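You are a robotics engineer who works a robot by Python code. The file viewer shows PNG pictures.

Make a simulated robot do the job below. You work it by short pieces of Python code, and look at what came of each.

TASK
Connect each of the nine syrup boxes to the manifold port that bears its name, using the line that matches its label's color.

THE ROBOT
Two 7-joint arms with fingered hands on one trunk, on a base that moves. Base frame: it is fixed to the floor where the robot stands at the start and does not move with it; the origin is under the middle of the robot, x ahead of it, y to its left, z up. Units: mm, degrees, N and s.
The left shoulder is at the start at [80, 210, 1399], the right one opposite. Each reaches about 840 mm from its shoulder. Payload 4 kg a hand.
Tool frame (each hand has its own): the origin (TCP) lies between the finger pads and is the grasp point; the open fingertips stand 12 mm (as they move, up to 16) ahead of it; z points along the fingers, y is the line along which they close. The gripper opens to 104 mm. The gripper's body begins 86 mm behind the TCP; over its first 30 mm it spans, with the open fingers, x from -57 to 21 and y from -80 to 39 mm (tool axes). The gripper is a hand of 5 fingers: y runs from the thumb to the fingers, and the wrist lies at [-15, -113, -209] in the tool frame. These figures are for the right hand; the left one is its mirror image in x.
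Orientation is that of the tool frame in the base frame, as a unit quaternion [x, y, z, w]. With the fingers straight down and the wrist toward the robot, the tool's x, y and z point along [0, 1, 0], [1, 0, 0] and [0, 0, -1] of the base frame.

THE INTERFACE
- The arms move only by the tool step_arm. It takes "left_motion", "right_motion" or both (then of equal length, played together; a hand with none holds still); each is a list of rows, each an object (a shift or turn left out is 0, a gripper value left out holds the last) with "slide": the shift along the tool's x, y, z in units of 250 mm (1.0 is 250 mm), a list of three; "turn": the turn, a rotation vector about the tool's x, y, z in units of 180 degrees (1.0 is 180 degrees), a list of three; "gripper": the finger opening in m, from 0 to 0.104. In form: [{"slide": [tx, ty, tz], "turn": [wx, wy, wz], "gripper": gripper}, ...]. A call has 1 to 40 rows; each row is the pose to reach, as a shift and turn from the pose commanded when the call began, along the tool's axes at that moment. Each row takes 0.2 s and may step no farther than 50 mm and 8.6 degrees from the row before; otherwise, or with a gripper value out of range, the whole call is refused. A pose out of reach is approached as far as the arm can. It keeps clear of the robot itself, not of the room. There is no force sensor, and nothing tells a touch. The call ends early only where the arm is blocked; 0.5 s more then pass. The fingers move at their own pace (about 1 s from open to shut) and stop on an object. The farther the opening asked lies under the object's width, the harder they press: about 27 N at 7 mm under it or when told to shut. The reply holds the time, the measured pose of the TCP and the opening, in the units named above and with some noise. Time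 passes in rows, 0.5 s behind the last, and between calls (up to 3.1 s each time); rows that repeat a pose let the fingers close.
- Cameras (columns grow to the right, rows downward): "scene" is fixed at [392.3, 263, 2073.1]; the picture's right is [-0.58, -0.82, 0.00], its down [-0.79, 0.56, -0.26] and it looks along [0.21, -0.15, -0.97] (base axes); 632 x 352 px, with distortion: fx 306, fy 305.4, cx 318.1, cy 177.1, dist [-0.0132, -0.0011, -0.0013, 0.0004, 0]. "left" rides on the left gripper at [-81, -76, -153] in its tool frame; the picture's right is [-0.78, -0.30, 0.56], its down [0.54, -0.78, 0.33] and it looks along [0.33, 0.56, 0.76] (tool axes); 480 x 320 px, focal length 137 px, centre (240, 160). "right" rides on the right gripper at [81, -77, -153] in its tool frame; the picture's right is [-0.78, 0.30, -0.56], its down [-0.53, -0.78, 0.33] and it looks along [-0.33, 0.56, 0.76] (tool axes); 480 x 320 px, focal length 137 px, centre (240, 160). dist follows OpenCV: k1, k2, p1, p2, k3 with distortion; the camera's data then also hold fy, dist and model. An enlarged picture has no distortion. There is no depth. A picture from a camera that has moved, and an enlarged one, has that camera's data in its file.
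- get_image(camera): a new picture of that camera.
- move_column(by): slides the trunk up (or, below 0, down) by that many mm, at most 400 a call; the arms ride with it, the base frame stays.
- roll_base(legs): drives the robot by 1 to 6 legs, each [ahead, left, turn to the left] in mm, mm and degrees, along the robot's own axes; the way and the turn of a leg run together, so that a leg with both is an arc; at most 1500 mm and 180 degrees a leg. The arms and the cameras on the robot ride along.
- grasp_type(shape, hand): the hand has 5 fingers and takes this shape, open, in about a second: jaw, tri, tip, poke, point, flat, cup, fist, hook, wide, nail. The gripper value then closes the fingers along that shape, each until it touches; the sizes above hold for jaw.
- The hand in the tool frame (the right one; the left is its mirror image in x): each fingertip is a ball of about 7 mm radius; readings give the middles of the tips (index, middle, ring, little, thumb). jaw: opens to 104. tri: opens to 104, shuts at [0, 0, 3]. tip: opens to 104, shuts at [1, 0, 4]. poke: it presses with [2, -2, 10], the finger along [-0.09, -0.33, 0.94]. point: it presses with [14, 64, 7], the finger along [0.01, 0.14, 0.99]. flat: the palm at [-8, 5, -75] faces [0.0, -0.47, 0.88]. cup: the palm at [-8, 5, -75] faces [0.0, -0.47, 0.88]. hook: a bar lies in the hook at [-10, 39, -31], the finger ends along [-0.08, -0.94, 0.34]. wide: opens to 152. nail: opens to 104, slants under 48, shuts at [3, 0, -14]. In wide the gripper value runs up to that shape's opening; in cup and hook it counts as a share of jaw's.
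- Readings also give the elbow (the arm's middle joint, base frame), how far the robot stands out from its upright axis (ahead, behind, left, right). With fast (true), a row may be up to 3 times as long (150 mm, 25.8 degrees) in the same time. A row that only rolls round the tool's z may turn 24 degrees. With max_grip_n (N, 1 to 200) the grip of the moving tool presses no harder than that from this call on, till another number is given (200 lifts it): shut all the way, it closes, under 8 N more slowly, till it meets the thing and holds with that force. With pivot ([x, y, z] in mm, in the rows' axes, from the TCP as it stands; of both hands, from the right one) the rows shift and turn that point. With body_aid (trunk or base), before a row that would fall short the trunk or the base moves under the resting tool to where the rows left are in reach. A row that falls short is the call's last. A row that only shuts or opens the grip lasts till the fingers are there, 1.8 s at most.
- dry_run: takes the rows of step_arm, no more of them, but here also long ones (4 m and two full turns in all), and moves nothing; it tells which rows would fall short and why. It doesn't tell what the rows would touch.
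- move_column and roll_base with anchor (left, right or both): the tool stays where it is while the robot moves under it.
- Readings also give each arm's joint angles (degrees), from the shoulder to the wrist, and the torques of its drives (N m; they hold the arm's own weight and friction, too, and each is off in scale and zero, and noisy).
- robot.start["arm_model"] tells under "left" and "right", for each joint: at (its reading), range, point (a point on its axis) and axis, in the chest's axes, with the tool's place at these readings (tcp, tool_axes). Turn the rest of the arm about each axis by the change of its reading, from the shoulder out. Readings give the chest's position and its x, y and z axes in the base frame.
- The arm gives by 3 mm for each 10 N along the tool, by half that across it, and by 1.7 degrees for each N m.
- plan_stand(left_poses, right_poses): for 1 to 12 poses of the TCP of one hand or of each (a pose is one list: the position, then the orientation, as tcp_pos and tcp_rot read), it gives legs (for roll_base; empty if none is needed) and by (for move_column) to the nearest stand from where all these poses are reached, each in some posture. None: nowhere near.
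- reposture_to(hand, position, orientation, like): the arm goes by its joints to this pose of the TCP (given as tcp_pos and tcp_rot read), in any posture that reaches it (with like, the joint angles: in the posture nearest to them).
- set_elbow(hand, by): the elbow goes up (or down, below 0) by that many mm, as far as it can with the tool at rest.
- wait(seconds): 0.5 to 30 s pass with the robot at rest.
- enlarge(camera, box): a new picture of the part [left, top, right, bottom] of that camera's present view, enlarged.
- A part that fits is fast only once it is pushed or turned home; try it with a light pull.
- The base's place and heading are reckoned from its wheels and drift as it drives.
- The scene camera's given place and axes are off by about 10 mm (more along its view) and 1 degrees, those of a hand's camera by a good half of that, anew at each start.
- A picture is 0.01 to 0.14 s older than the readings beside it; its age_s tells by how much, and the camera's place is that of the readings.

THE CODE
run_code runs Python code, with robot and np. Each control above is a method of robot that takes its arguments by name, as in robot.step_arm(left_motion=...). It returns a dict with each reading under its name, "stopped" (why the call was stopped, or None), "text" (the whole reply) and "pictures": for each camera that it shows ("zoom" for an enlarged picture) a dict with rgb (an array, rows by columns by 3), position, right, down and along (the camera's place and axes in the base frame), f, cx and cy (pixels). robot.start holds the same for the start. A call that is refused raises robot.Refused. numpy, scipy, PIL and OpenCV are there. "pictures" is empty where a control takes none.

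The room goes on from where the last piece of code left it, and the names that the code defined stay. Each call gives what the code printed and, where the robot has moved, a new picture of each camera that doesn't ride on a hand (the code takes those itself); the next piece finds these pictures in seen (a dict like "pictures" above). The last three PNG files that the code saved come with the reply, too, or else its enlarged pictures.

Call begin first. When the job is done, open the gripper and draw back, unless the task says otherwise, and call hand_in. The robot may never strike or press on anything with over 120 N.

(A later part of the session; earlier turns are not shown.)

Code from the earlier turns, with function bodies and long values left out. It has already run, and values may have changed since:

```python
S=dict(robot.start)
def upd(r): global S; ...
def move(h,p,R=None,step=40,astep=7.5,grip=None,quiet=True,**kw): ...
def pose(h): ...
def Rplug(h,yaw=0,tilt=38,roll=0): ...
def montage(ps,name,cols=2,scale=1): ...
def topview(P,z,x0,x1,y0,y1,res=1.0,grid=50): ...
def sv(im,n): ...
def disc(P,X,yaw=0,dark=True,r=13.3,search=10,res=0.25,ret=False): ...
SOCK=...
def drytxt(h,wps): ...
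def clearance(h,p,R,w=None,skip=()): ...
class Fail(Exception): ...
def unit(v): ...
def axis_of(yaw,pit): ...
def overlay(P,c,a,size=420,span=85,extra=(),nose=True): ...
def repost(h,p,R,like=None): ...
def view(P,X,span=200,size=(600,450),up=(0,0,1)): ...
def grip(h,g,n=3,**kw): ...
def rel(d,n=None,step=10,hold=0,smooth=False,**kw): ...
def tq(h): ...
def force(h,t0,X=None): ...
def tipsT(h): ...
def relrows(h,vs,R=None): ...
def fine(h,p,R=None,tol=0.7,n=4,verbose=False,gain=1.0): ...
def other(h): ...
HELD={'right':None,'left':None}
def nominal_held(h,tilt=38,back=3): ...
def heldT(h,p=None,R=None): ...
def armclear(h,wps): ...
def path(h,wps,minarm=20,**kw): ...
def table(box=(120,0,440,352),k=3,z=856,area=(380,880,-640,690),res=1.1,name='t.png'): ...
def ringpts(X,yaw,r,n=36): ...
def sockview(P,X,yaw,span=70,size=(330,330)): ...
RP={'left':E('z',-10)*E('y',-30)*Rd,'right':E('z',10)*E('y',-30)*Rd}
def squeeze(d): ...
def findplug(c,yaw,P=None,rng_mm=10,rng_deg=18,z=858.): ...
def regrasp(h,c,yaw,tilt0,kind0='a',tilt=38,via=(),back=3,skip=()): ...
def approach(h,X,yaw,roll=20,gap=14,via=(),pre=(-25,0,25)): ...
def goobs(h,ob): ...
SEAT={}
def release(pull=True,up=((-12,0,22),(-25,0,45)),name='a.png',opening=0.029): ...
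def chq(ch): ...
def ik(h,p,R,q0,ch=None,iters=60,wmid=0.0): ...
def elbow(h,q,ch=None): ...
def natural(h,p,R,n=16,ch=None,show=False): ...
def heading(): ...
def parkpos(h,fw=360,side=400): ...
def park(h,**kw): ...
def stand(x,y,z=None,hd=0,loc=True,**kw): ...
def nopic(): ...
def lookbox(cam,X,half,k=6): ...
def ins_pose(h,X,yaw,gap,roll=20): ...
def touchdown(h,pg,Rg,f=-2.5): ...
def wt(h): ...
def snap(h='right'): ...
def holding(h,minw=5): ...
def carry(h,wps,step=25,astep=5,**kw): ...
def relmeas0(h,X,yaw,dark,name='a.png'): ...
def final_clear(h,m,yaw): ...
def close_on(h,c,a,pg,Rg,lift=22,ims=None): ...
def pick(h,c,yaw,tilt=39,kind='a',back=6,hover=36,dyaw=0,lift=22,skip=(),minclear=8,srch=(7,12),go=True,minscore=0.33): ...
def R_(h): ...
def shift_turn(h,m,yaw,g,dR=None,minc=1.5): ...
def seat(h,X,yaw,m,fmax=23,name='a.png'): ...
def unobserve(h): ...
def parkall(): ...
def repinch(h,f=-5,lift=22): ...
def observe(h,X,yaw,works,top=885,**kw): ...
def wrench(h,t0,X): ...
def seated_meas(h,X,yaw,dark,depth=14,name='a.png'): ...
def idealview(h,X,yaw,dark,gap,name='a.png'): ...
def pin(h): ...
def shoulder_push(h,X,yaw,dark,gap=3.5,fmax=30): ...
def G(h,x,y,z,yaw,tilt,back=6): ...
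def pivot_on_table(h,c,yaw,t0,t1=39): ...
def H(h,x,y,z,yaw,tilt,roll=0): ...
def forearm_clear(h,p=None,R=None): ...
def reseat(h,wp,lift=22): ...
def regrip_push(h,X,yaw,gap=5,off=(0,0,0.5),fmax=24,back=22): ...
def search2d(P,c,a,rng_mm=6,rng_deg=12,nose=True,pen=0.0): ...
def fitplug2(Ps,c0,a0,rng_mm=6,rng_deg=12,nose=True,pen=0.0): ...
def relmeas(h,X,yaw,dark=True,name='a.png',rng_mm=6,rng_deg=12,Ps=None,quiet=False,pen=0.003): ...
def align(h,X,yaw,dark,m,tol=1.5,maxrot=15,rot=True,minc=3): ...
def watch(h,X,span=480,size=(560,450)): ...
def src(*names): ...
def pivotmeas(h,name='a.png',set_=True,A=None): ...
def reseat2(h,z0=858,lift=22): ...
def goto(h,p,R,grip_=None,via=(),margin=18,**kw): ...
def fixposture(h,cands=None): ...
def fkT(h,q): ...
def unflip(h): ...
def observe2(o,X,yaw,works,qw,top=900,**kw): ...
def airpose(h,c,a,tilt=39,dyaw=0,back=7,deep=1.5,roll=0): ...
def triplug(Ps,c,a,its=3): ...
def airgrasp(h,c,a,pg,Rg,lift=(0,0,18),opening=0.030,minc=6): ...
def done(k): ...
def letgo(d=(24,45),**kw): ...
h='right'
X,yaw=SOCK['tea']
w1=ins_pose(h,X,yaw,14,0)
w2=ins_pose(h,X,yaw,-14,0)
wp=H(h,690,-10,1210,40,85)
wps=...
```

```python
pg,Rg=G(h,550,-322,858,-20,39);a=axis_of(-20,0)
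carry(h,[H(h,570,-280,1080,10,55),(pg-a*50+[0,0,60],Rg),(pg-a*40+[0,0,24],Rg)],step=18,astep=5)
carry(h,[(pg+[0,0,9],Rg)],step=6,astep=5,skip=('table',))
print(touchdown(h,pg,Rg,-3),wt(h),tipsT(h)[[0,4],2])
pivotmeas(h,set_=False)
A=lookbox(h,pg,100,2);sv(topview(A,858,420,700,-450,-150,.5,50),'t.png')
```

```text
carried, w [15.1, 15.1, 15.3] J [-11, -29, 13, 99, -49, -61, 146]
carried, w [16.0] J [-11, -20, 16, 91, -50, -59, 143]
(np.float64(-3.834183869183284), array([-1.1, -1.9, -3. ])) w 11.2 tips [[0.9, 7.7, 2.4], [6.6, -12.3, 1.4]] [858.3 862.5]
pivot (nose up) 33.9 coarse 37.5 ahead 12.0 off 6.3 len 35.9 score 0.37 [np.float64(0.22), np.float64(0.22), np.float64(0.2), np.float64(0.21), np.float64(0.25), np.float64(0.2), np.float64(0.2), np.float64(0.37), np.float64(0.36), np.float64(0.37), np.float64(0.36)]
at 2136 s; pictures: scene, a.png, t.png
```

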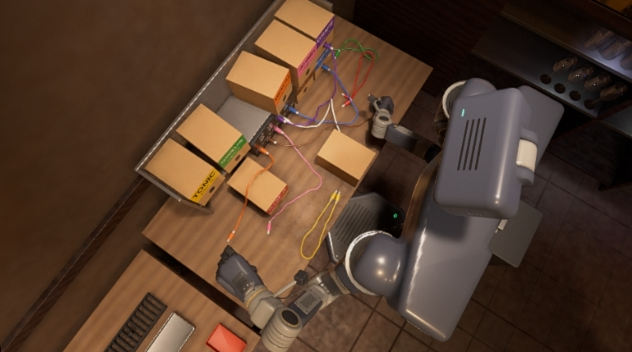

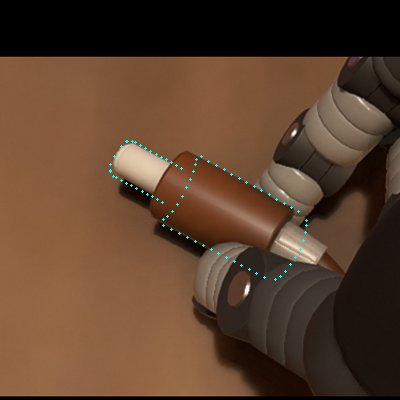

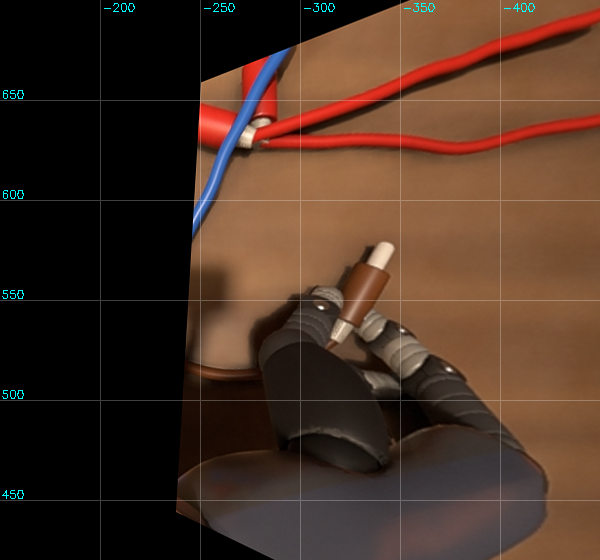

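```python
HELD[h]=nominal_held(h,39,10)
reseat2(h,858)
```

```text
found [ 547.4 -332.8  860. ] yaw -47.8 score 0.34
Traceback (most recent call last):
  File "code221", line 2, in <module>
    reseat2(h,858)
    ~~~~~~~^^^^^^^
  File "code150", line 5, in reseat2
    if abs(yw-hy)>22 or np.linalg.norm((c-c1)[:2])>16: raise Fail('the plug has jumped')
                                                       ^^^^^^^^^^^^^^^^^^^^^^^^^^^^^^^^^
Fail: the plug has jumped
at 2142 s; pictures: scene, a.png
```

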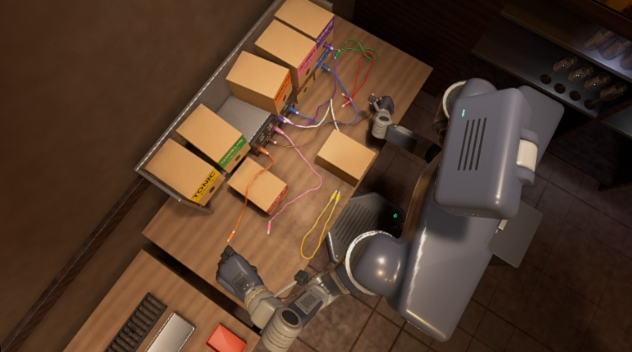

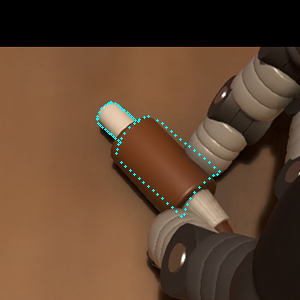

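```python
grip(h,0.036,3);rel({h:[0,0,45]},step=10);HELD[h]=None
path(h,[H(h,560,-420,1100,10,45)],quiet=True)
goto(h,parkpos(h,fw=400,side=420),RP[h])
P=table((160,20,480,300),3);print(S['right_joint angles'])
c,yw=findplug([548,-333],-60,P,12,30)
X,yaw=SOCK['tea'];HELD['left']=nominal_held('left',39,6)
for r in(10,20,30,40): print(r,clearance('left',*ins_pose('left',X,yaw,-14,r),14))
pg,Rg=G('left',c[0],c[1],858,yw,39);w=ins_pose('left',X,yaw,-14,25);print(clearance('left',pg,Rg,34,('table',)))
for y in(-260,-340,-400):
    print(y,end=' ');natural('left',pg,Rg,ch=(195,y,1350,0),show=1,n=8);print('   ins ',end=' ');natural('left',*w,ch=(195,y,1350,0),show=1,n=8)
HELD['left']=None
```

```text
(no reposture) [-65.4, -58.9, 116.5, 115.3, 92.8, -61.0, -22.0]
[-65.4, -58.9, 116.5, 115.3, 92.8, -61.0, -22.0]
found [ 557.4 -349.9  858. ] yaw -95.3 score 0.05
10 (np.float64(7.5), 'cran', 20)
20 (np.float64(7.9), 'cran', 20)
30 (np.float64(8.3), 'cran', 20)
40 (np.float64(8.7), 'cran', 20)
(np.float64(60.4), 'diet', 19)
-260     35 56 [ -4. -10. -26.  87.  19. -29.  24.] [ 202.  -37. 1058.]
   ins      16 16 [ -3.  32. -41.  58. -14. -72. 156.] [ 417.  -44. 1087.]
-340     35 50 [ -9. -16.  -6.  92.  40. -36.  -2.] [ 172. -113. 1068.]
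   ins      30 40 [-18.  22.   5.  66. -28. -63. 132.] [ 360. -162. 1065.]
-400     35 48 [  3. -18.  -2.  93.  50. -48. -19.] [ 163. -196. 1070.]
   ins      35 44 [  6.  20. -17.  69. -19. -62. 128.] [ 357. -176. 1062.]
at 2150 s; pictures: scene, t.png
```

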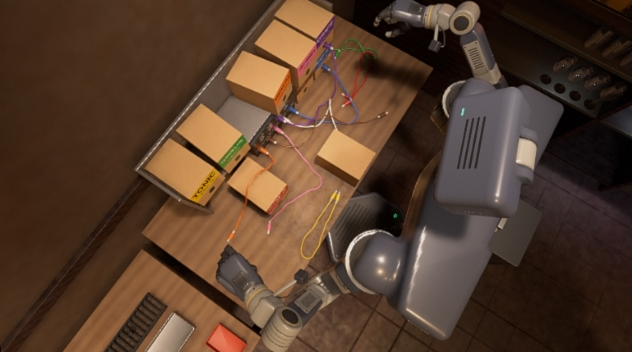

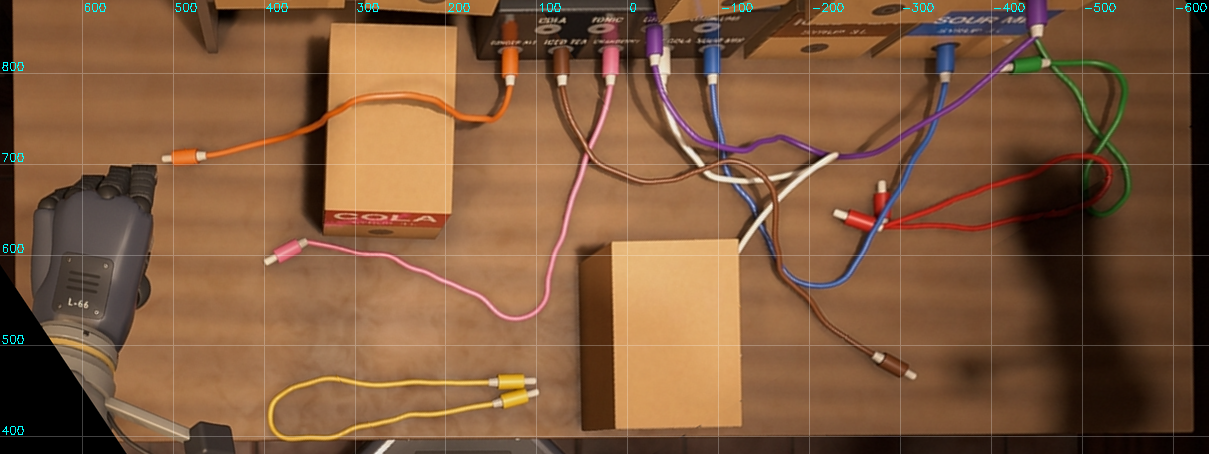

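```python
print(unflip('right'))
c,yw=findplug([476,-293],-118);h='left'
print([(dy,float(clearance(h,*G(h,c[0],c[1],858,yw+dy,39),34,('table',))[0])) for dy in(0,5,10,14)])
for y in(-260,-340,-400): print(y,end=' ');natural(h,*G(h,c[0],c[1],858,yw+9,39),ch=(185,y,1365,0),show=2,n=8)
nopic()
```

```text
[ 61.   4. -10. 135.  93. -60. -22.] [ 595. -156. 1381.] (np.float64(295.4), 'cran', 1)
  refused
[ 61.   4. -10. 130.  93. -80. -22.] [ 586. -122. 1304.] (np.float64(256.2), 'cran', 10)
  refused
[ 61.   4. -10. 140.  93. -40. -22.] [ 573. -195. 1457.] (np.float64(328.0), 'diet', 19)
right at [ 572.3 -193.4 1456.7] J [-51, -55, 84, 140, 66, 16, 22] elbow [ 108. -296. 1203.]
True
found [ 478.7 -290.3  858. ] yaw -118.0 score 0.49
[(0, -14.1), (5, -12.0), (10, -8.7), (14, -5.2)]
-260     11 46 [-23. -20.   2.  92.  51. -38. -15.] [ 150.   -3. 1091.]
    8 40 [ 33. -26. -29.  92.  44. -55. -36.] [ 134. -124. 1104.]
-340     21 43 [-14. -23.  12.  93.  61. -53. -33.] [ 131. -102. 1096.]
    10 41 [ 49. -25. -22.  93.  45. -73. -49.] [ 161. -235. 1102.]
-400     29 46 [ -2. -20.  18.  91.  61. -68. -43.] [ 142. -193. 1090.]
    18 35 [ 43. -19. -10.  91.  49. -80. -52.] [ 175. -268. 1088.]
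at 2153 s; pictures: scene, n.png
```

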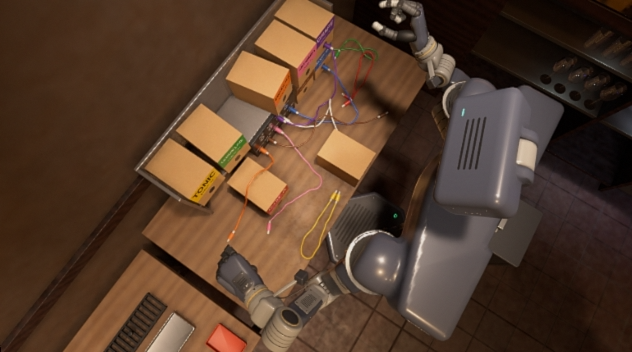

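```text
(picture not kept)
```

```python
def unflip(h):
    for q in ([25,12,-15,105,30,-70,0],[35,15,-15,115,50,-85,-10],[10,10,-5,100,0,-60,40]):
        q=np.array(q,float);p,R=fkT(h,q);cl=clearance(h,p,R);print(p.round(),cl)
        if cl[0]<60: continue
        try: path(h,[(p,R)],quiet=True)
        except Fail as e: print('  x',str(e)[:90])
        if S[h+'_joint angles'][1]>-5 and abs(S[h+'_joint angles'][2])<70: return True
        try:
            repost(h,p,R,q)
            if np.abs(np.array(S[h+'_joint angles'])-q).max()<25: return True
        except robot.Refused as e: print('  refused',S[h+'_joint angles'])
    return False
print(unflip('right'),S['right_joint angles'])
for t in(33,28,22): print(t,[(dy,float(clearance(h,*G(h,c[0],c[1],858,yw+dy,t),34,('table',))[0])) for dy in(0,8,14)])
nopic()
```

```text
[ 720.  -83. 1069.] (np.float64(46.4), 'cran', 9)
[ 670.  -80. 1149.] (np.float64(93.4), 'cran', 10)
  x right hand would fall short: row 2 (row 2: joint 2, 7 at its end (1 is at the shoulder); s
right at [ 669.9  -79.5 1149.1] J [34, 14, -13, 116, 50, -86, -11] elbow [ 320. -150. 1079.]
True [34.0, 14.4, -13.0, 115.5, 50.2, -85.8, -10.7]
33 [(0, 6.6), (8, 11.4), (14, 16.9)]
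28 [(0, 23.6), (8, 29.1), (14, 35.3)]
22 [(0, 43.5), (8, 50.1), (14, 57.3)]
at 2156 s; pictures: scene, n.png
```

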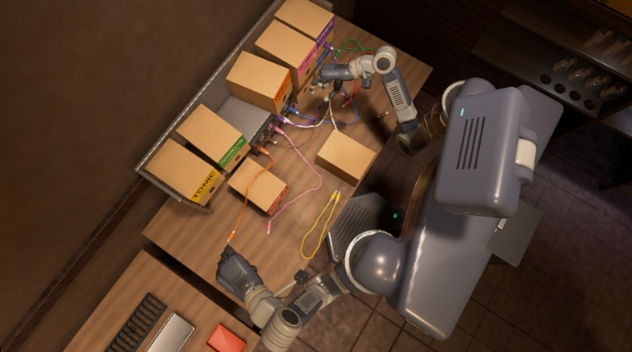

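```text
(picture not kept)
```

```python
goto('right',parkpos('right',fw=400,side=380),RP['right'])
stand(188,-350,1365,0)
c,yw=findplug(c,yw)
pg,Rg=G(h,c[0],c[1],858,yw+4,30)
goto(h,pg+[40,-20,190],Rplug(h,yw+15,35),grip_=0.03,via=[H(h,620,-120,1200,-50,45)])
print(S['left_joint angles'],natural(h,pg,Rg),drytxt(h,[(pg+[0,0,36],Rg),(pg,Rg)])[:200])
pick(h,c,yw,tilt=30,dyaw=4,back=6)
```

```text
right at [ 599.1 -287.2 1263.6] J [84, 35, -27, 123, 71, -91, -19] elbow [ 287. -276. 1120.]
drift [0.99, 7.41, -0.15] n 367 med 0.62
chest [ 189.6 -347.1 1364.8] heading -0.0
found [ 478.4 -290.   858. ] yaw -118.0 score 0.54
[31.6, -17.5, -29.5, 127.8, 30.9, -82.6, -2.5] [ -3.2 -22.9   3.7  97.6  48.8 -56.9 -35.1] every row is in reach
plug [ 480.7 -292.5  860. ] yaw -119.6 score 0.53
touch F -6.9 err [-1.2 -0.5 -1.3] w 16.9 w 14.1 tips [[-1.2, 10.8, 3.1], [-1.1, -15.3, 2.8]]
at 2181 s; pictures: scene, a.png
```

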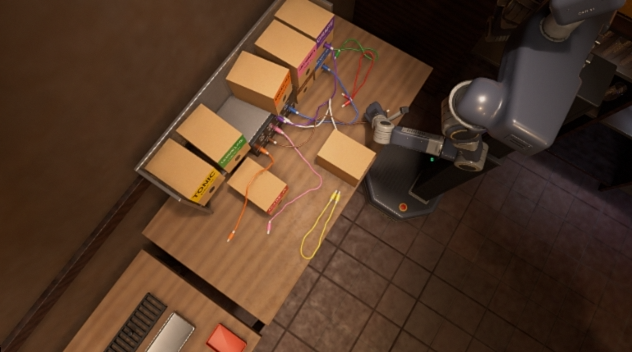

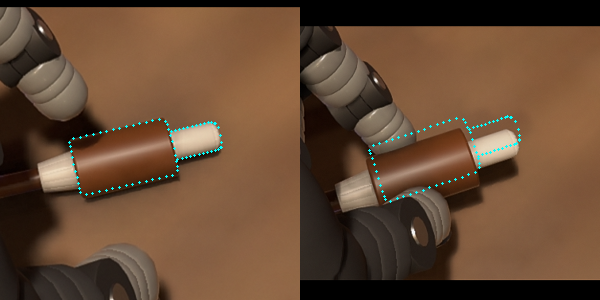

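```python
pg,Rg=G(h,545,-345,858,-85,41);print(clearance(h,pg,Rg,16,('table',)),clearance(h,pg,Rg,16))
carry(h,[(pg+[0,0,22],Rg)],step=15,astep=5,skip=('table',))
print(touchdown(h,pg,Rg,-2.5),wt(h),tipsT(h)[[0,4],2]);HELD[h]=nominal_held(h,41,6)
rel({h:[0,0,8]},hold=1)
pivotmeas(h,set_=False)
X,yaw=SOCK['tea']
via=[H(h,600,-330,930,-65,45,10),H(h,660,-230,1000,-35,50,20),H(h,735,-195,975,-8,42,25)]
w1=ins_pose(h,X,yaw,14,25);w2=ins_pose(h,X,yaw,-14,25)
print(drytxt(h,via+[w1,(w1[0]+[12,0,0],w1[1])])[:200]);q=natural(h,*w2);print(q.round())
observe2('right',X,yaw,[w1,w2]+via[1:],q,top=900,camok=lambda c:c[1]<-380 and c[0]>600,minang=35,n=8000,dist=(200,400))
print(armclear(h,via+[w1]),wt(h));sv(watch('right',X,200,(500,400)),'b.png')
```

```text
(np.float64(68.7), 'diet', 19) (np.float64(1.4), 'table', 10)
carried, w [14.1] J [35, -30, -29, 97, 39, -39, -18]
(np.float64(-4.320055707784438), array([-0.1, -0.4, -1.9])) w 11.9 tips [[-1.2, 10.2, 3.2], [-3.2, -14.8, 2.0]] [859. 861.]
pivot (nose up) -3.7 coarse 0.0 ahead 7.0 off 1.3 len 39.1 score 0.52 [np.float64(0.31), np.float64(0.42), np.float64(0.46), np.float64(0.46), np.float64(0.52), np.float64(0.46), np.float64(0.41), np.float64(0.33), np.float64(0.27), np.float64(0.27), np.float64(0.25)]
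every row is in reach
[ -6.  22. -12.  62. -25. -60. 139.]
right at [ 857.2 -507.2  993.1] err [0.7 1.1 0.2] ang 0.3 clear (np.float64(53.1), 'table', 20) J [30, 26, -33, 50, 128, -42, -142] elbow [ 368. -624. 1086.]
observer camera [ 670. -531.  981.]
(93, 109) w 15.1 tips [[-1.2, 10.6, 2.2], [-2.9, -13.7, 1.8]]
at 2192 s; pictures: scene, a.png, b.png
```

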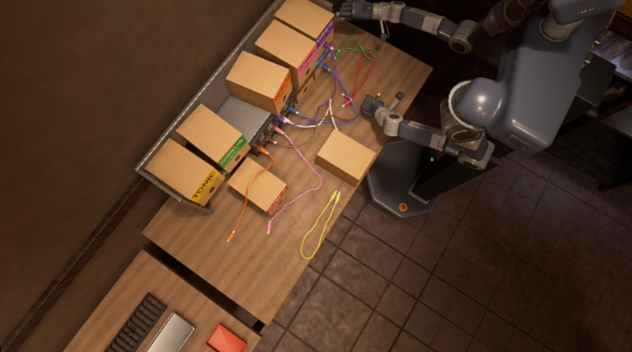

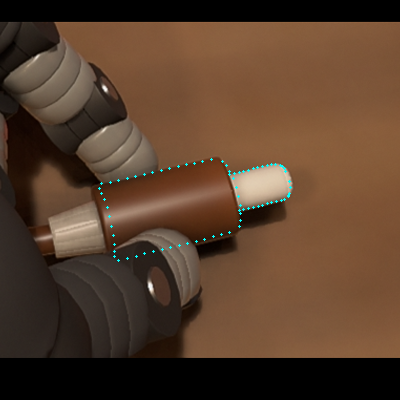

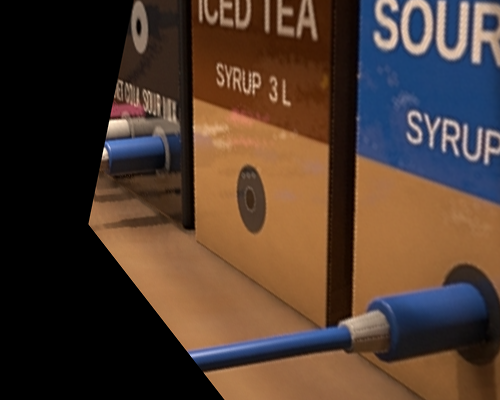

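```python
rel({h:[0,0,20]},step=10)
w1,w2=approach(h,X,yaw,roll=25,via=via,pre=(-18,0,30))
print(wt(h),S['left_joint angles'])
m=relmeas0(h,X,yaw,True)
sv(watch('right',[740,-200,930],360,(600,450)),'b.png')
```

```text
clear (np.float64(15.7), 'table', 10) (np.float64(11.3), 'lower', 0)
left at [ 766.5 -190.   886.2] err [-0.6  1.4  0.3] ang 0.1 clear (np.float64(15.7), 'table', 10) J [-2, 16, -18, 71, -25, -63, 140] elbow [ 330. -132. 1070.]
w 15.0 tips [[-1.6, 10.3, 2.6], [-2.1, -15.1, 2.7]] [-2.1, 16.0, -17.9, 71.0, -25.3, -63.4, 139.7]
ok  gap 15.2 left 2.2 up 0.9 | yaw 0.3 pitch 2.8 | disc [0.88, 0.88] plug [0.49, 0.45] res 0.1 offpinch 2.4 ahead 5.9 w 15.0
at 2200 s; pictures: scene, a.png, b.png
```

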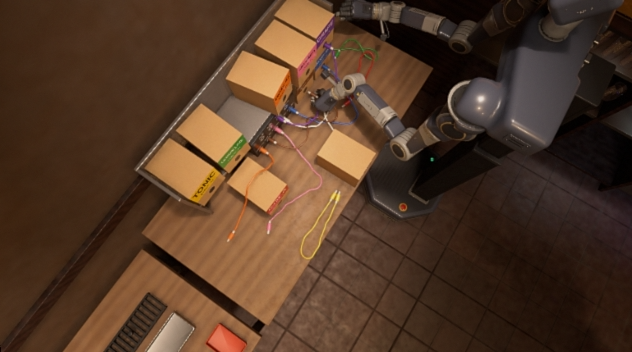

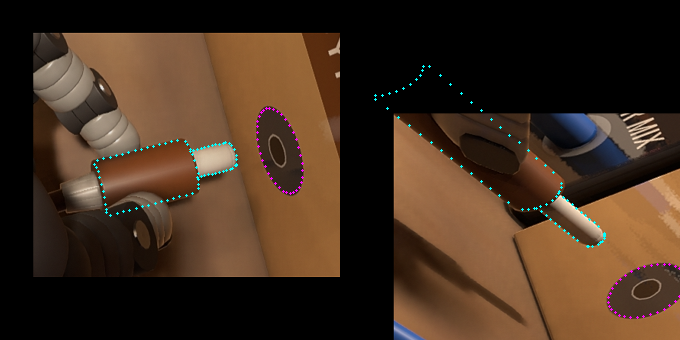

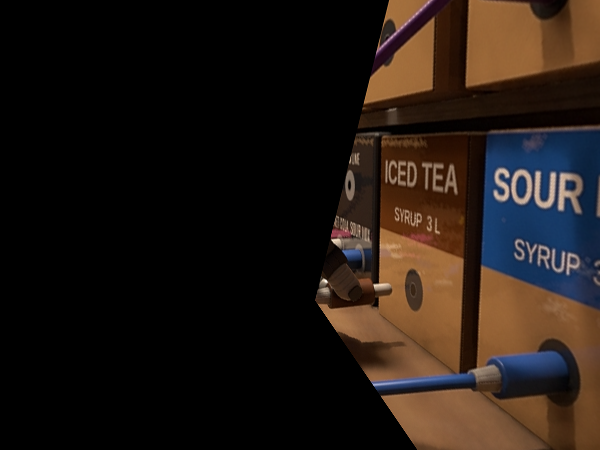

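```python
m=align(h,X,yaw,True,m,rot=False)
seat(h,X,yaw,m)
```

```text
ok  gap 5.0 left -0.9 up 1.4 | yaw -1.0 pitch 4.6 | disc [0.88, 0.82] plug [0.52, 0.47] res 0.0 offpinch 2.7 ahead 7.3 w 14.8
ok  gap 4.5 left -0.4 up -0.3 | yaw -0.9 pitch 4.6 | disc [0.83, 0.81] plug [0.52, 0.49] res 0.1 offpinch 2.4 ahead 5.2 w 14.8
push (N, depth) [(3, 3.6), (4, 4.4), (7, 6.1), (11, 9.1), (15, 8.7), (20, 10.2), (23, 11.2), (26, 13.2)] F [26.5 -1.3 -8. ] w 10.3
at 2207 s; pictures: scene, a.png
```

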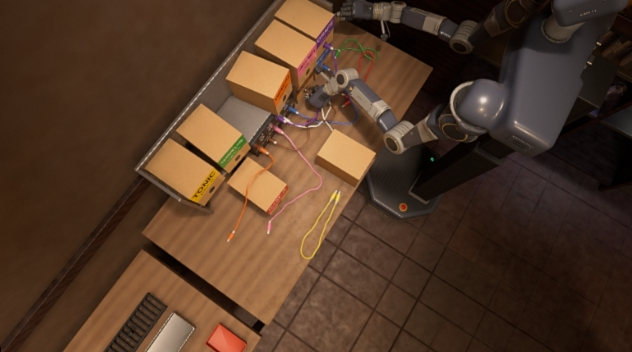

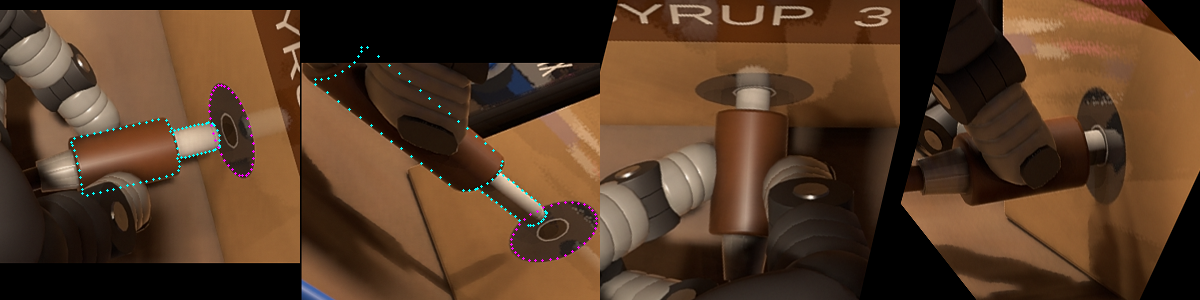

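```python
def repush(h,X,yaw,fmax=24,steps=8):
    n=axis_of(yaw,0);t0=SEAT['t0'];Ff=lambda:force(h,t0,heldT(h)[0])
    F=Ff();rel({h:-n*max(0,F@n-6)*.45},hold=1);F=Ff();print('eased',F)
    for i in range(2):
        Fl=F-n*(F@n)
        if np.linalg.norm(Fl)<1.8: break
        rel({h:-Fl*.45},hold=1);F=Ff();print('nulled',F)
    p0=pose(h)[0];log=[];fp=F@n
    for i in range(steps):
        Fl=F-n*(F@n);rel({h:n*2.6-Fl*.25*(np.linalg.norm(Fl)>2)},hold=1);F=Ff();d=(pose(h)[0]-p0)@n;log.append((int(round(F@n)),round(float(d),1),int(round(F[2]))))
        if F@n>fmax or (F@n>16 and d>6.5) or d>11: break
    print('push (N, travel, Fz)',log,F,wt(h))
    montage([sockview(lookbox(h,X-n*14,40),X,yaw,size=(300,300)),view(lookbox(other(h),X-n*14,40),X-n*14,70,(300,300))],'a.png',2)
repush(h,X,yaw)
```

```text
eased [11.2 -2.5 -3.8]
nulled [ 9.1  0.1 -1.2]
push (N, travel, Fz) [(14, 0.3, -4), (17, 0.5, -4), (20, 1.2, -3), (23, 2.2, -4), (27, 4.5, -6)] [26.8 -0.3 -5.8] w 9.7 tips [[-1.2, 10.8, 3.8], [8.7, -12.4, 1.5]]
at 2211 s; pictures: scene, a.png
```

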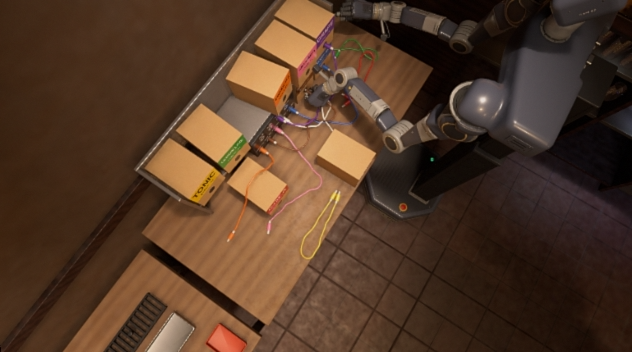

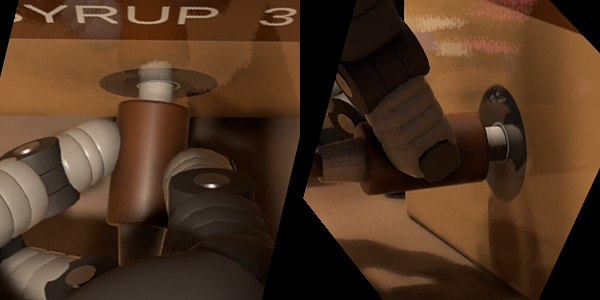

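```python
regrip_push(h,X,yaw,gap=4.8)
```

```text
closed [ 2.4 -1.  -1.1] w 6.8 tips [[-0.5, 8.4, 3.7], [0.1, -15.2, 1.9]]
push (N, travel) [(8, -0.9), (12, 1.1), (17, 1.5), (22, 2.1), (24, 4.6)] [24.5 -2.9 -7.4] w 7.0 tips [[-0.9, 10.0, 3.6], [4.5, -14.2, 2.3]]
at 2222 s; pictures: scene, a.png
```

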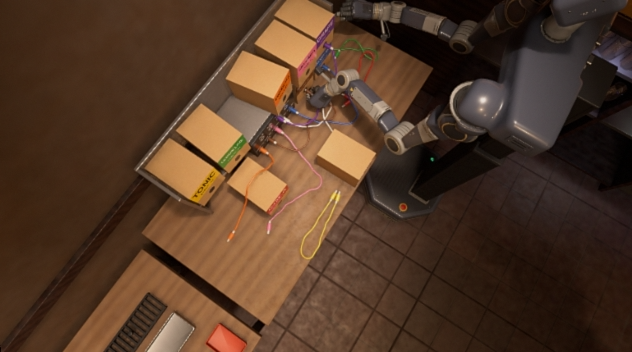

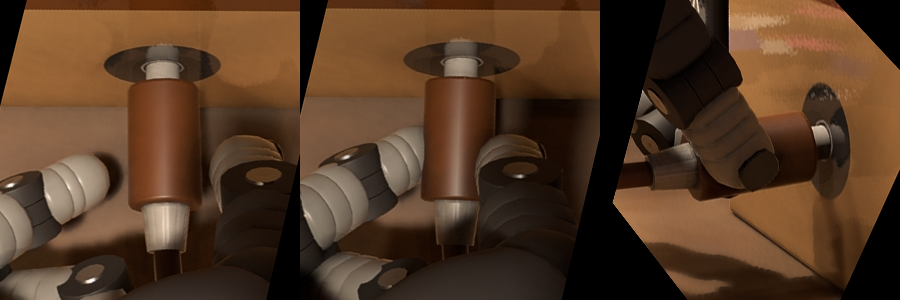

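```python
n=axis_of(yaw,0);F=force(h,SEAT['t0']);rel({h:-n*max(0,F@n-2)*.42},hold=1);print(force(h,SEAT['t0']),wt(h),pin(h)-X)
idealview(h,X,yaw,True,4.5)
for hh in('left','right'): print(hh,disc(lookbox(hh,X-n*14,40),X,yaw,True,search=6)[0]-X)
```

```text
[ 7.2 -3.3 -2.6] w 6.9 tips [[-0.9, 10.0, 3.6], [3.1, -14.0, 2.1]] [-22.8   0.3  -0.6]
left [ 0.  -1.9  4.3]
right [ 0.  -0.9  1. ]
at 2222 s; pictures: scene, a.png
```

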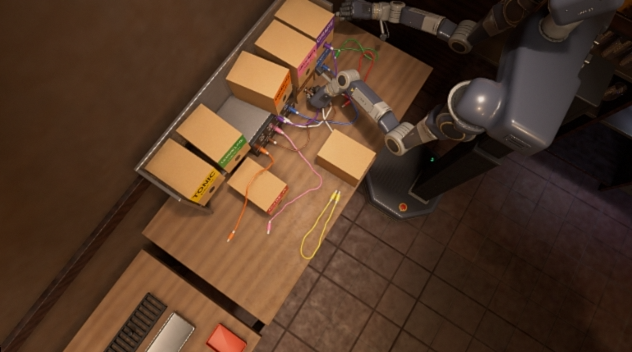

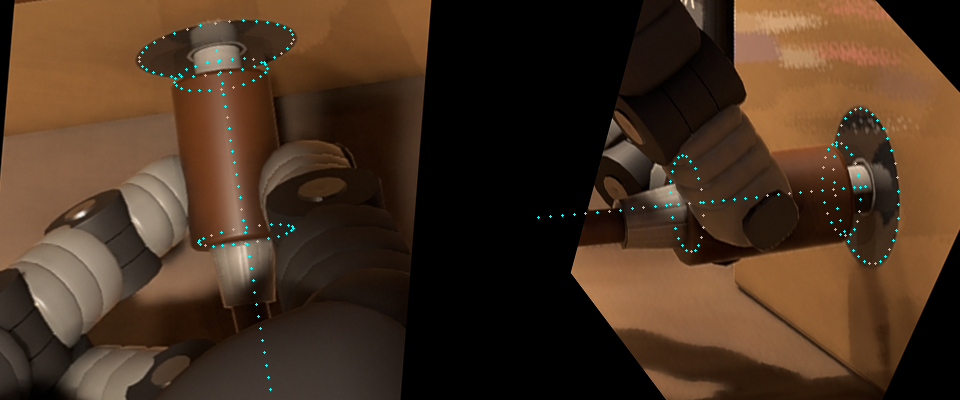

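```python
def regrip2(h,X,yaw,gap,off=(0,0,-2.5),corr=(0,0,2.5),back=22,fmax=26,deep=1.5):
    n=axis_of(yaw,0);zt=pose(h)[1].apply([0,0,1]);zt=unit(zt-n*(zt@n))
    grip(h,0.026,4)
    tgt=X+np.array(off)+zt*deep-n*(gap+back);move(h,pose(h)[0]+tgt-pin(h),step=5);fine(h,pose(h)[0]+tgt-pin(h),tol=.8,n=3,gain=.7)
    t1=tq(h);SEAT['t0']=t1;grip(h,0.0,4,max_grip_n=12);w1=S[h+'_gripper_width'];grip(h,0.0,3,max_grip_n=200);print('closed',force(h,t1),w1,wt(h))
    rel({h:list(corr)},hold=1);F=force(h,t1);print('corrected',F)
    p0=pose(h)[0];log=[];F0=F-n*(F@n);F0=F0*min(1,1.5/max(1e-6,np.linalg.norm(F0)))
    for i in range(9):
        Fl=F-n*(F@n)-F0;rel({h:n*2.6-Fl*.4*(np.linalg.norm(Fl)>1.5)},hold=1);F=force(h,t1);d=(pose(h)[0]-p0)@n;log.append((int(round(F@n)),round(float(d),1),int(round(F[2]))))
        if F@n>fmax or (F@n>16 and d>gap+1.5) or d>gap+7 or S[h+'_gripper_width']<4: break
    print('push (N, travel, Fz)',log,F,wt(h));idealview(h,X,yaw,SEAT.get('dark',True),0);HELD[h]=nominal_held(h,39,6)
F=force(h,SEAT['t0']);rel({h:-n*max(0,F@n)*.42},hold=1)
regrip2(h,X,yaw,3.7,off=(0,0.5,-2),corr=(0,-1,3))
```

```text
closed [4.5 1.5 0.3] 6.4 w 2.7 tips [[-4.7, 5.1, 4.7], [-0.4, -14.9, 2.6]]
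corrected [3.6 0.4 1.9]
push (N, travel, Fz) [(8, 0.3, 1)] [ 7.7 -0.4  0.6] w 0.2 tips [[-1.3, 5.8, 5.3], [1.6, -13.6, 2.8]]
at 2232 s; pictures: scene, a.png
```

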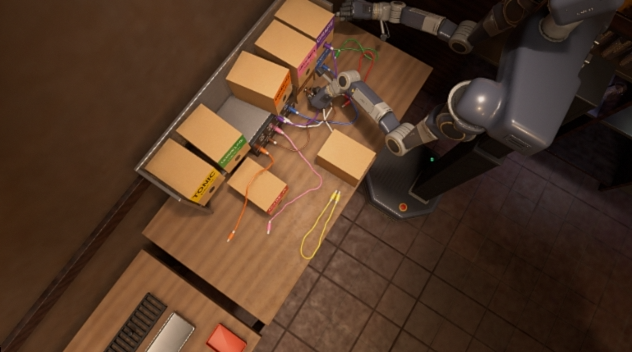

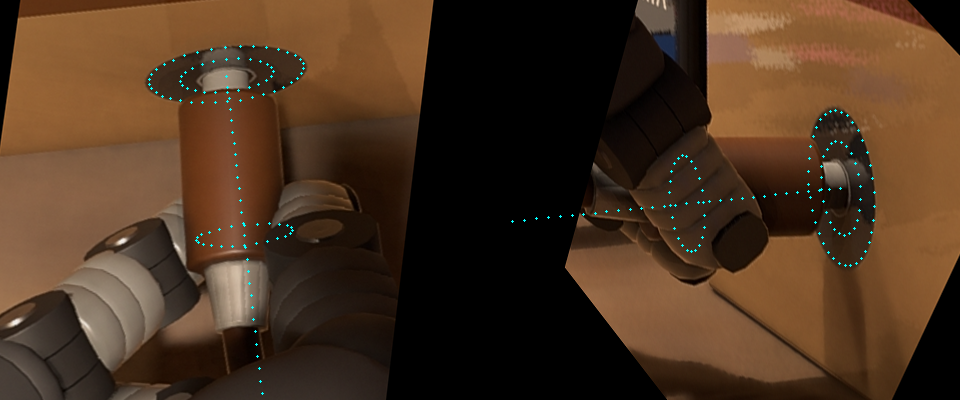

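```python
F=force(h,SEAT['t0']);rel({h:-n*max(0,F@n)*.42},hold=1)
zt=pose(h)[1].apply([0,0,1]);zt=unit(zt-n*(zt@n));ims=[]
for dp in(-2.5,-5):
    grip(h,0.026,4)
    tgt=X+zt*dp-n*(4.3+21);move(h,pose(h)[0]+tgt-pin(h),step=5);fine(h,pose(h)[0]+tgt-pin(h),tol=.8,n=3,gain=.7)
    ims.append(view(lookbox('right',X-n*20,40),X-n*20,70,(330,330)))
    t1=tq(h);grip(h,0.0,4,max_grip_n=12);print(dp,pin(h)-X,force(h,t1),wt(h))
    ims.append(view(lookbox('right',X-n*20,40),X-n*20,70,(330,330)))
    if S[h+'_gripper_width']>15.5: break
montage(ims,'a.png',4)
```

```text
-2.5 [-26.4   2.4   0.7] [ 3.1 -1.6 -1.9] w 9.2 tips [[-0.8, 6.6, 3.0], [0.7, -18.8, 2.5]]
-5 [-24.8   2.3   4.3] [-1.2 -1.2  0.1] w 5.7 tips [[-1.2, 6.6, 3.6], [0.4, -15.0, 2.3]]
at 2243 s; pictures: scene, a.png
```

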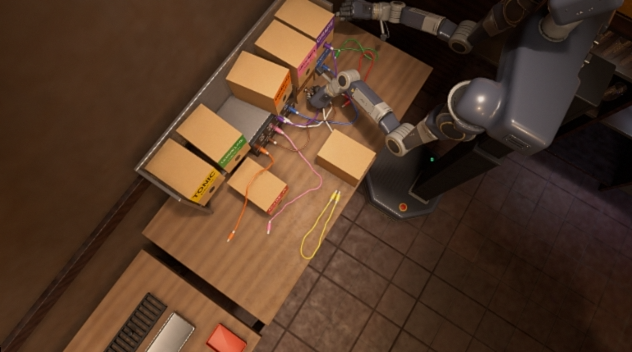

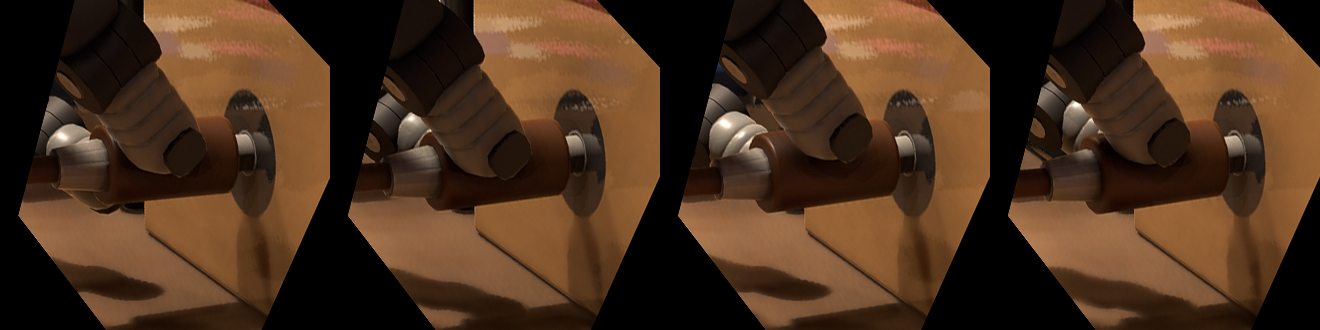

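```python
def handX(h,X,yaw,dark):
    P=lookbox(h,X-axis_of(yaw,0)*14,40);Y,s=disc(P,X,yaw,dark,search=7);d=unit(X-P.pos);dv=Y-X;dv=dv-d*(dv@d);print('socket shift',dv,'score %.2f'%s);return X+dv
def centre_grip(h,X,yaw,dark,gap,back=21,droop=-1.5,tries=3):
    n=axis_of(yaw,0);R=pose(h)[1];ty=R.apply([0,1,0]);grip(h,0.027,4);Xh=handX(h,X,yaw,dark);dy=1.5
    for i in range(tries):
        tgt=Xh+[0,0,droop]+ty*dy-n*(gap+back);move(h,pose(h)[0]+tgt-pin(h),step=5);fine(h,pose(h)[0]+tgt-pin(h),tol=.8,n=3,gain=.7)
        t1=tq(h);SEAT['t0']=t1;grip(h,0.0,4,max_grip_n=12);T=np.array(S[h+'_fingertips']);mid=(T[0,1]+T[4,1])/2;print(pin(h)-X,force(h,t1),wt(h),'mid %.1f'%mid)
        if abs(mid+1.5)<1.6 or i==tries-1: break
        dy+=(mid+1.5)*.9;grip(h,0.027,4)
    grip(h,0.0,3,max_grip_n=200);print(wt(h),force(h,t1))
    montage([sockview(lookbox(h,X-n*14,40),X,yaw,size=(300,300)),view(lookbox(other(h),X-n*20,40),X-n*20,70,(300,300))],'a.png',2)
centre_grip(h,X,yaw,True,4.3)
```

```text
socket shift [ 1.  -2.   0.4] score 0.73
[-23.3  -1.5  -0.9] [-2.  -0.3  1. ] w 11.9 tips [[-1.3, 9.2, 3.2], [-0.1, -17.1, 3.1]] mid -4.0
[-24.9  -3.2  -0.6] [-0.9  1.3  1.3] w 10.5 tips [[-0.5, 11.1, 4.5], [-0.4, -14.7, 3.7]] mid -1.8
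w 8.1 tips [[-0.8, 10.2, 3.8], [0.4, -13.2, 4.0]] [1.1 0.9 0.7]
at 2256 s; pictures: scene, a.png
```

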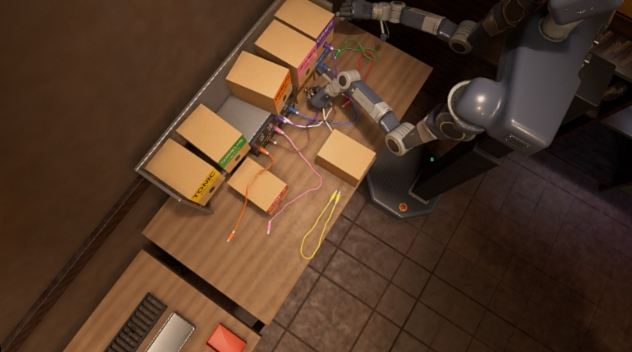

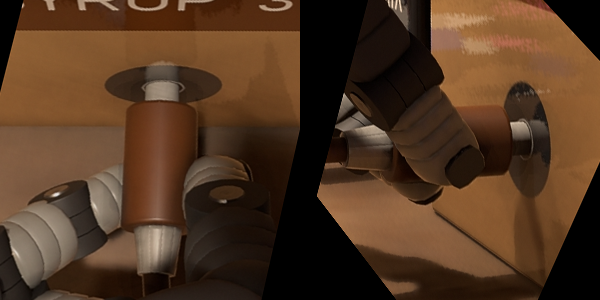

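```python
tgt=pin(h)-zt*3.0
grip(h,0.027,4);move(h,pose(h)[0]+tgt-pin(h),step=5);fine(h,pose(h)[0]+tgt-pin(h),tol=.7,n=3,gain=.7)
t1=tq(h);SEAT['t0']=t1;grip(h,0.0,4,max_grip_n=12);print(pin(h)-X,force(h,t1),wt(h));grip(h,0.0,3,max_grip_n=200);print(wt(h),force(h,t1))
idealview(h,X,yaw,True,4.5)
```

```text
[-25.4  -1.3   2.8] [-2.   0.2  1.1] w 13.6 tips [[-0.6, 10.3, 3.2], [0.2, -15.0, 1.7]]
w 10.9 tips [[-0.6, 10.3, 3.2], [-0.2, -13.9, 1.3]] [-1.9 -0.3  0.8]
at 2262 s; pictures: scene, a.png
```

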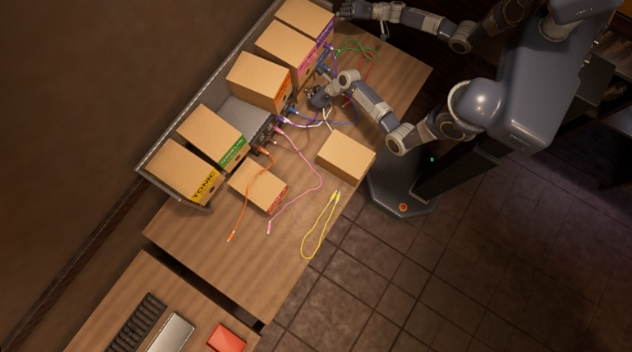

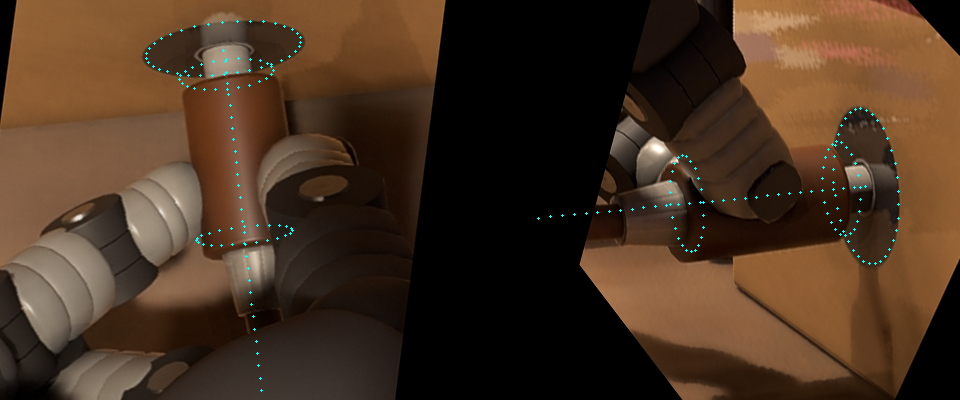

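```python
def push2(h,X,yaw,gap,fmax=26,dark=True,ff=0.5):
    n=axis_of(yaw,0);t1=SEAT['t0'];F=force(h,t1);p0=pose(h)[0];log=[];tx=pose(h)[1].apply([1 if h=='right' else -1,0,0]);tx=unit(tx-n*(tx@n))
    for i in range(10):
        Fl=F-n*(F@n);rel({h:n*2.6+tx*ff*(F@n>3)-Fl*.4*(np.linalg.norm(Fl)>1.2)},hold=1);fp=F@n;F=force(h,t1);d=(pose(h)[0]-p0)@n;log.append((int(round(F@n)),round(float(d),1),int(round(F[1])),int(round(F[2]))))
        if F@n>fmax or (F@n>16 and d>gap+1.5) or d>gap+7 or S[h+'_gripper_width']<4: break
    print('push (N, travel, Fy, Fz)',log,wt(h));idealview(h,X,yaw,dark,0);HELD[h]=nominal_held(h,39,6)
rel({h:[0,0.3,1.8]},hold=1);print(force(h,t1))
push2(h,X,yaw,5.5)
```

```text
[-4.5 -1.4  2.3]
push (N, travel, Fy, Fz) [(4, 1.0, 0, -1), (7, 3.0, 0, -1), (10, 3.8, 0, -1), (13, 4.8, 0, -2), (16, 5.9, 0, -3), (13, 10.7, -1, -2), (6, 16.7, -4, -4)] w 8.0 tips [[-1.9, 5.1, 2.4], [-3.7, -3.0, -0.8]]
at 2268 s; pictures: scene, a.png
```

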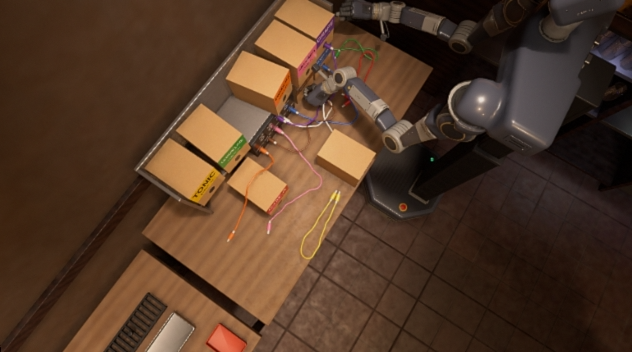

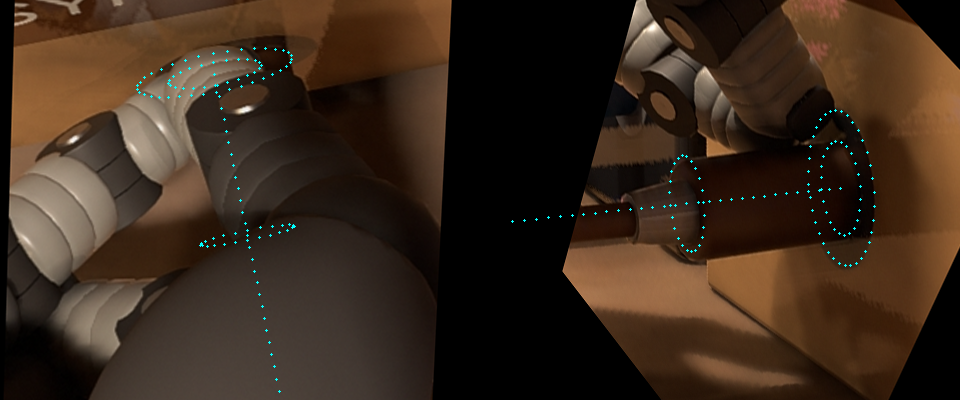

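```python
rel({h:-n*10+[0,2,6]},hold=1);grip(h,0.027,4);v=-pose(h)[1].apply([0,0,1]);rel({h:v*25},step=8,hold=1)
idealview(h,X,yaw,True,0)
for hh in('left','right'): print(hh,disc(lookbox(hh,X-n*14,40),X,yaw,True,search=6))
```

```text
left (array([ 817.7, -194. ,  888.8]), np.float32(0.4745311))
right (array([ 817.6, -189.9,  883.2]), np.float32(0.643533))
at 2272 s; pictures: scene, a.png
```

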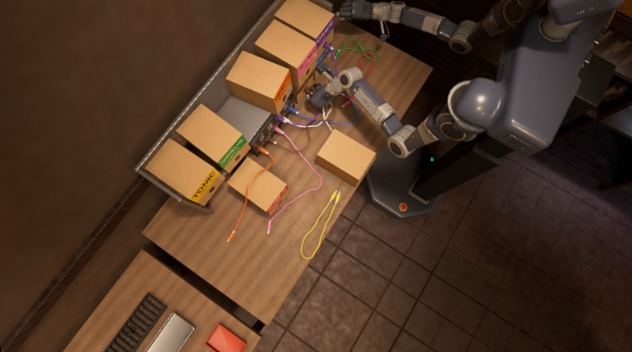

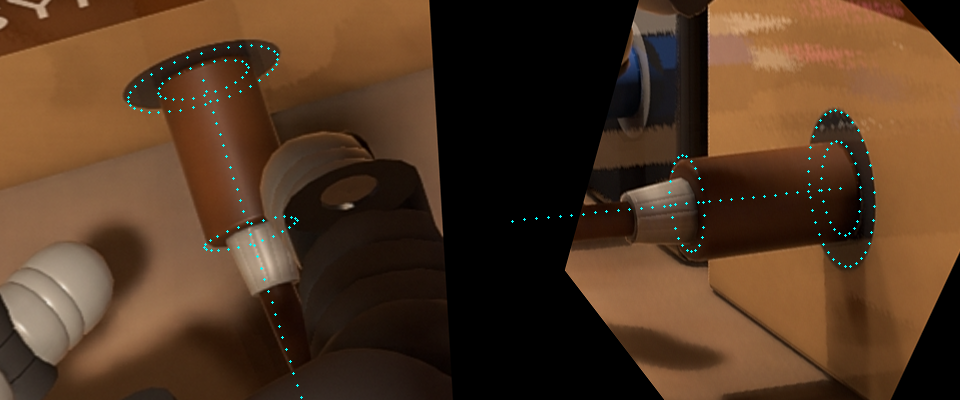

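```python
tgt=X+[-19,-1.8,1.8];move(h,pose(h)[0]+tgt-pin(h),step=6);fine(h,pose(h)[0]+tgt-pin(h),tol=.8,n=3,gain=.7)
t1=tq(h);SEAT['t0']=t1;grip(h,0.0,4,max_grip_n=12);grip(h,0.0,3,max_grip_n=200);print(wt(h),force(h,t1))
HELD[h]=nominal_held(h,39,6)
letgo()
```

```text
w 10.8 tips [[-2.7, 10.8, 2.7], [0.5, -12.4, 3.2]] [ 1.  -0.8 -1.7]
pull [1.0, -2.2, -6.9] moved -0.5
at 2285 s; pictures: scene, a.png
```

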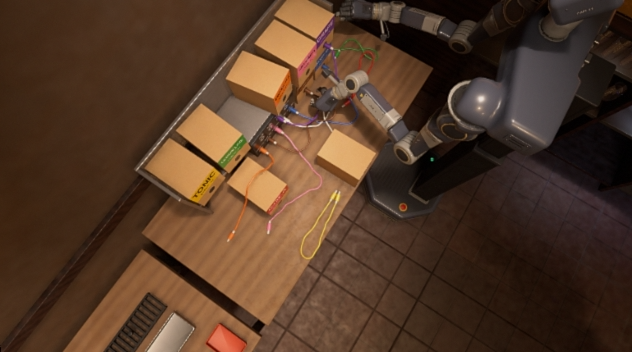

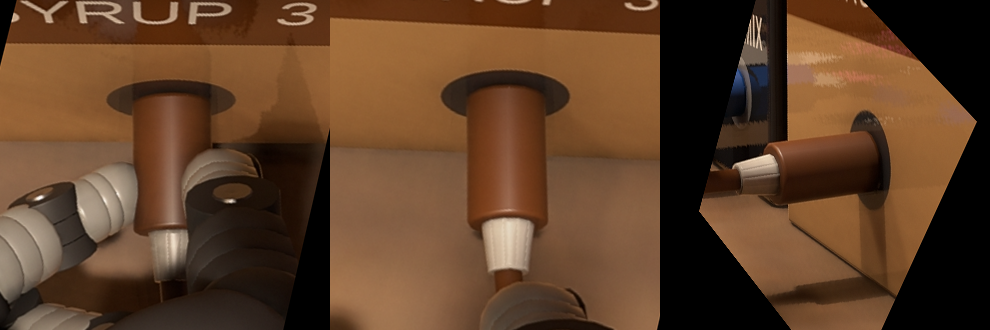

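```python
done('brown-box')
def seat(h,X,yaw,m,fmax=23,name='a.png',dmax=20):
    n=axis_of(yaw,0);t0=tq(h);a=m['a'];g=-m['tip']@a;off=m['tip']+a*g
    p,R=pose(h);pin=p+R.apply([0,0,3.5]);c_,a_=heldT(h);Lp=(c_+a_*28-pin)@a_;pin0=pin-(c_+a_*28-m['tip'])
    tx=R.apply([1 if h=='right' else -1,0,0]);tx=unit(tx-n*(tx@n))
    ims=[overlay(P,m['c'],m['a'],size=300,extra=[ringpts(X,yaw,13.3)]) for P in m['Ps']]
    def st():
        F=force(h,t0,heldT(h)[0]);return F@n,(pose(h)[0]-p+pin0)@n+Lp,F
    ang=np.degrees(np.arccos(a@n));e=3.0 if ang>5 else 4.5
    rel({h:a*(g+e)-off*.5},step=2.5,hold=1);f,d,F=st();log=[(f,d,F[2])]
    if ang>2.5:
        k=int(np.ceil(ang/3));vs=[(Lp-e)*(a-unit(a+(n-a)*i/k))+n*1.5*i/k for i in range(1,k+1)]
        upd(robot.step_arm(**{h+'_motion':relrows(h,vs+vs[-1:])}));f,d,F=st();log.append((f,d,F[2]))
    if f<6 or d>3:
        for i in range(9):
            Fl=F-n*(F@n);cor=(tx*.25*(f>6)-Fl*.25*(np.linalg.norm(Fl)>2))*(d>5.5)
            rel({h:n*2.8+cor},hold=1);f,d,F=st();log.append((f,d,F[2]))
            if f>fmax or (f>15 and d>13.6) or d>dmax or (f>8.5 and d<6) or S[h+'_gripper_width']<5: break
    print('push (N, depth, Fz)',[(int(round(a)),round(float(b),1),int(round(c))) for a,b,c in log],'F',F,wt(h))
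    ims.append(sockview(lookbox(h,X-n*14,40),X,yaw,size=(300,300)));ims.append(view(lookbox(other(h),X-n*14,40),X-n*14,70,(300,300)))
    montage(ims,name,4);SEAT.update(h=h,X=X,yaw=yaw,t0=t0)
rel({'left':[-10,0,70]},step=15);rel({'left':[-50,20,110]},step=20);goto('left',np.array([600,100,1270.]),RP['left'])
rel({'right':[-120,-40,140]},step=25);goto('right',np.array([580,-740,1240.]),RP['right'])
P=table((200,10,480,300),3,area=(380,980,-640,690))
print(S['left_joint angles'],S['right_joint angles'])
sv(watch('right',[720,-300,900],700,(900,600)),'a.png')
```

```text
9 ['blue-box', 'blue-port', 'brown-port', 'pink-port', 'white-port', 'orange-port', 'purple-port', 'purple-box', 'brown-box']
left at [ 599.6  100.3 1269.7] J [82, 43, -21, 109, 75, -92, -26] elbow [ 288.   58. 1132.]
[81.9, 43.4, -21.1, 108.8, 74.5, -91.6, -25.6] [87.4, 32.7, -26.2, 121.7, 72.9, -91.8, -24.0]
at 2298 s; pictures: scene, t.png, a.png
```

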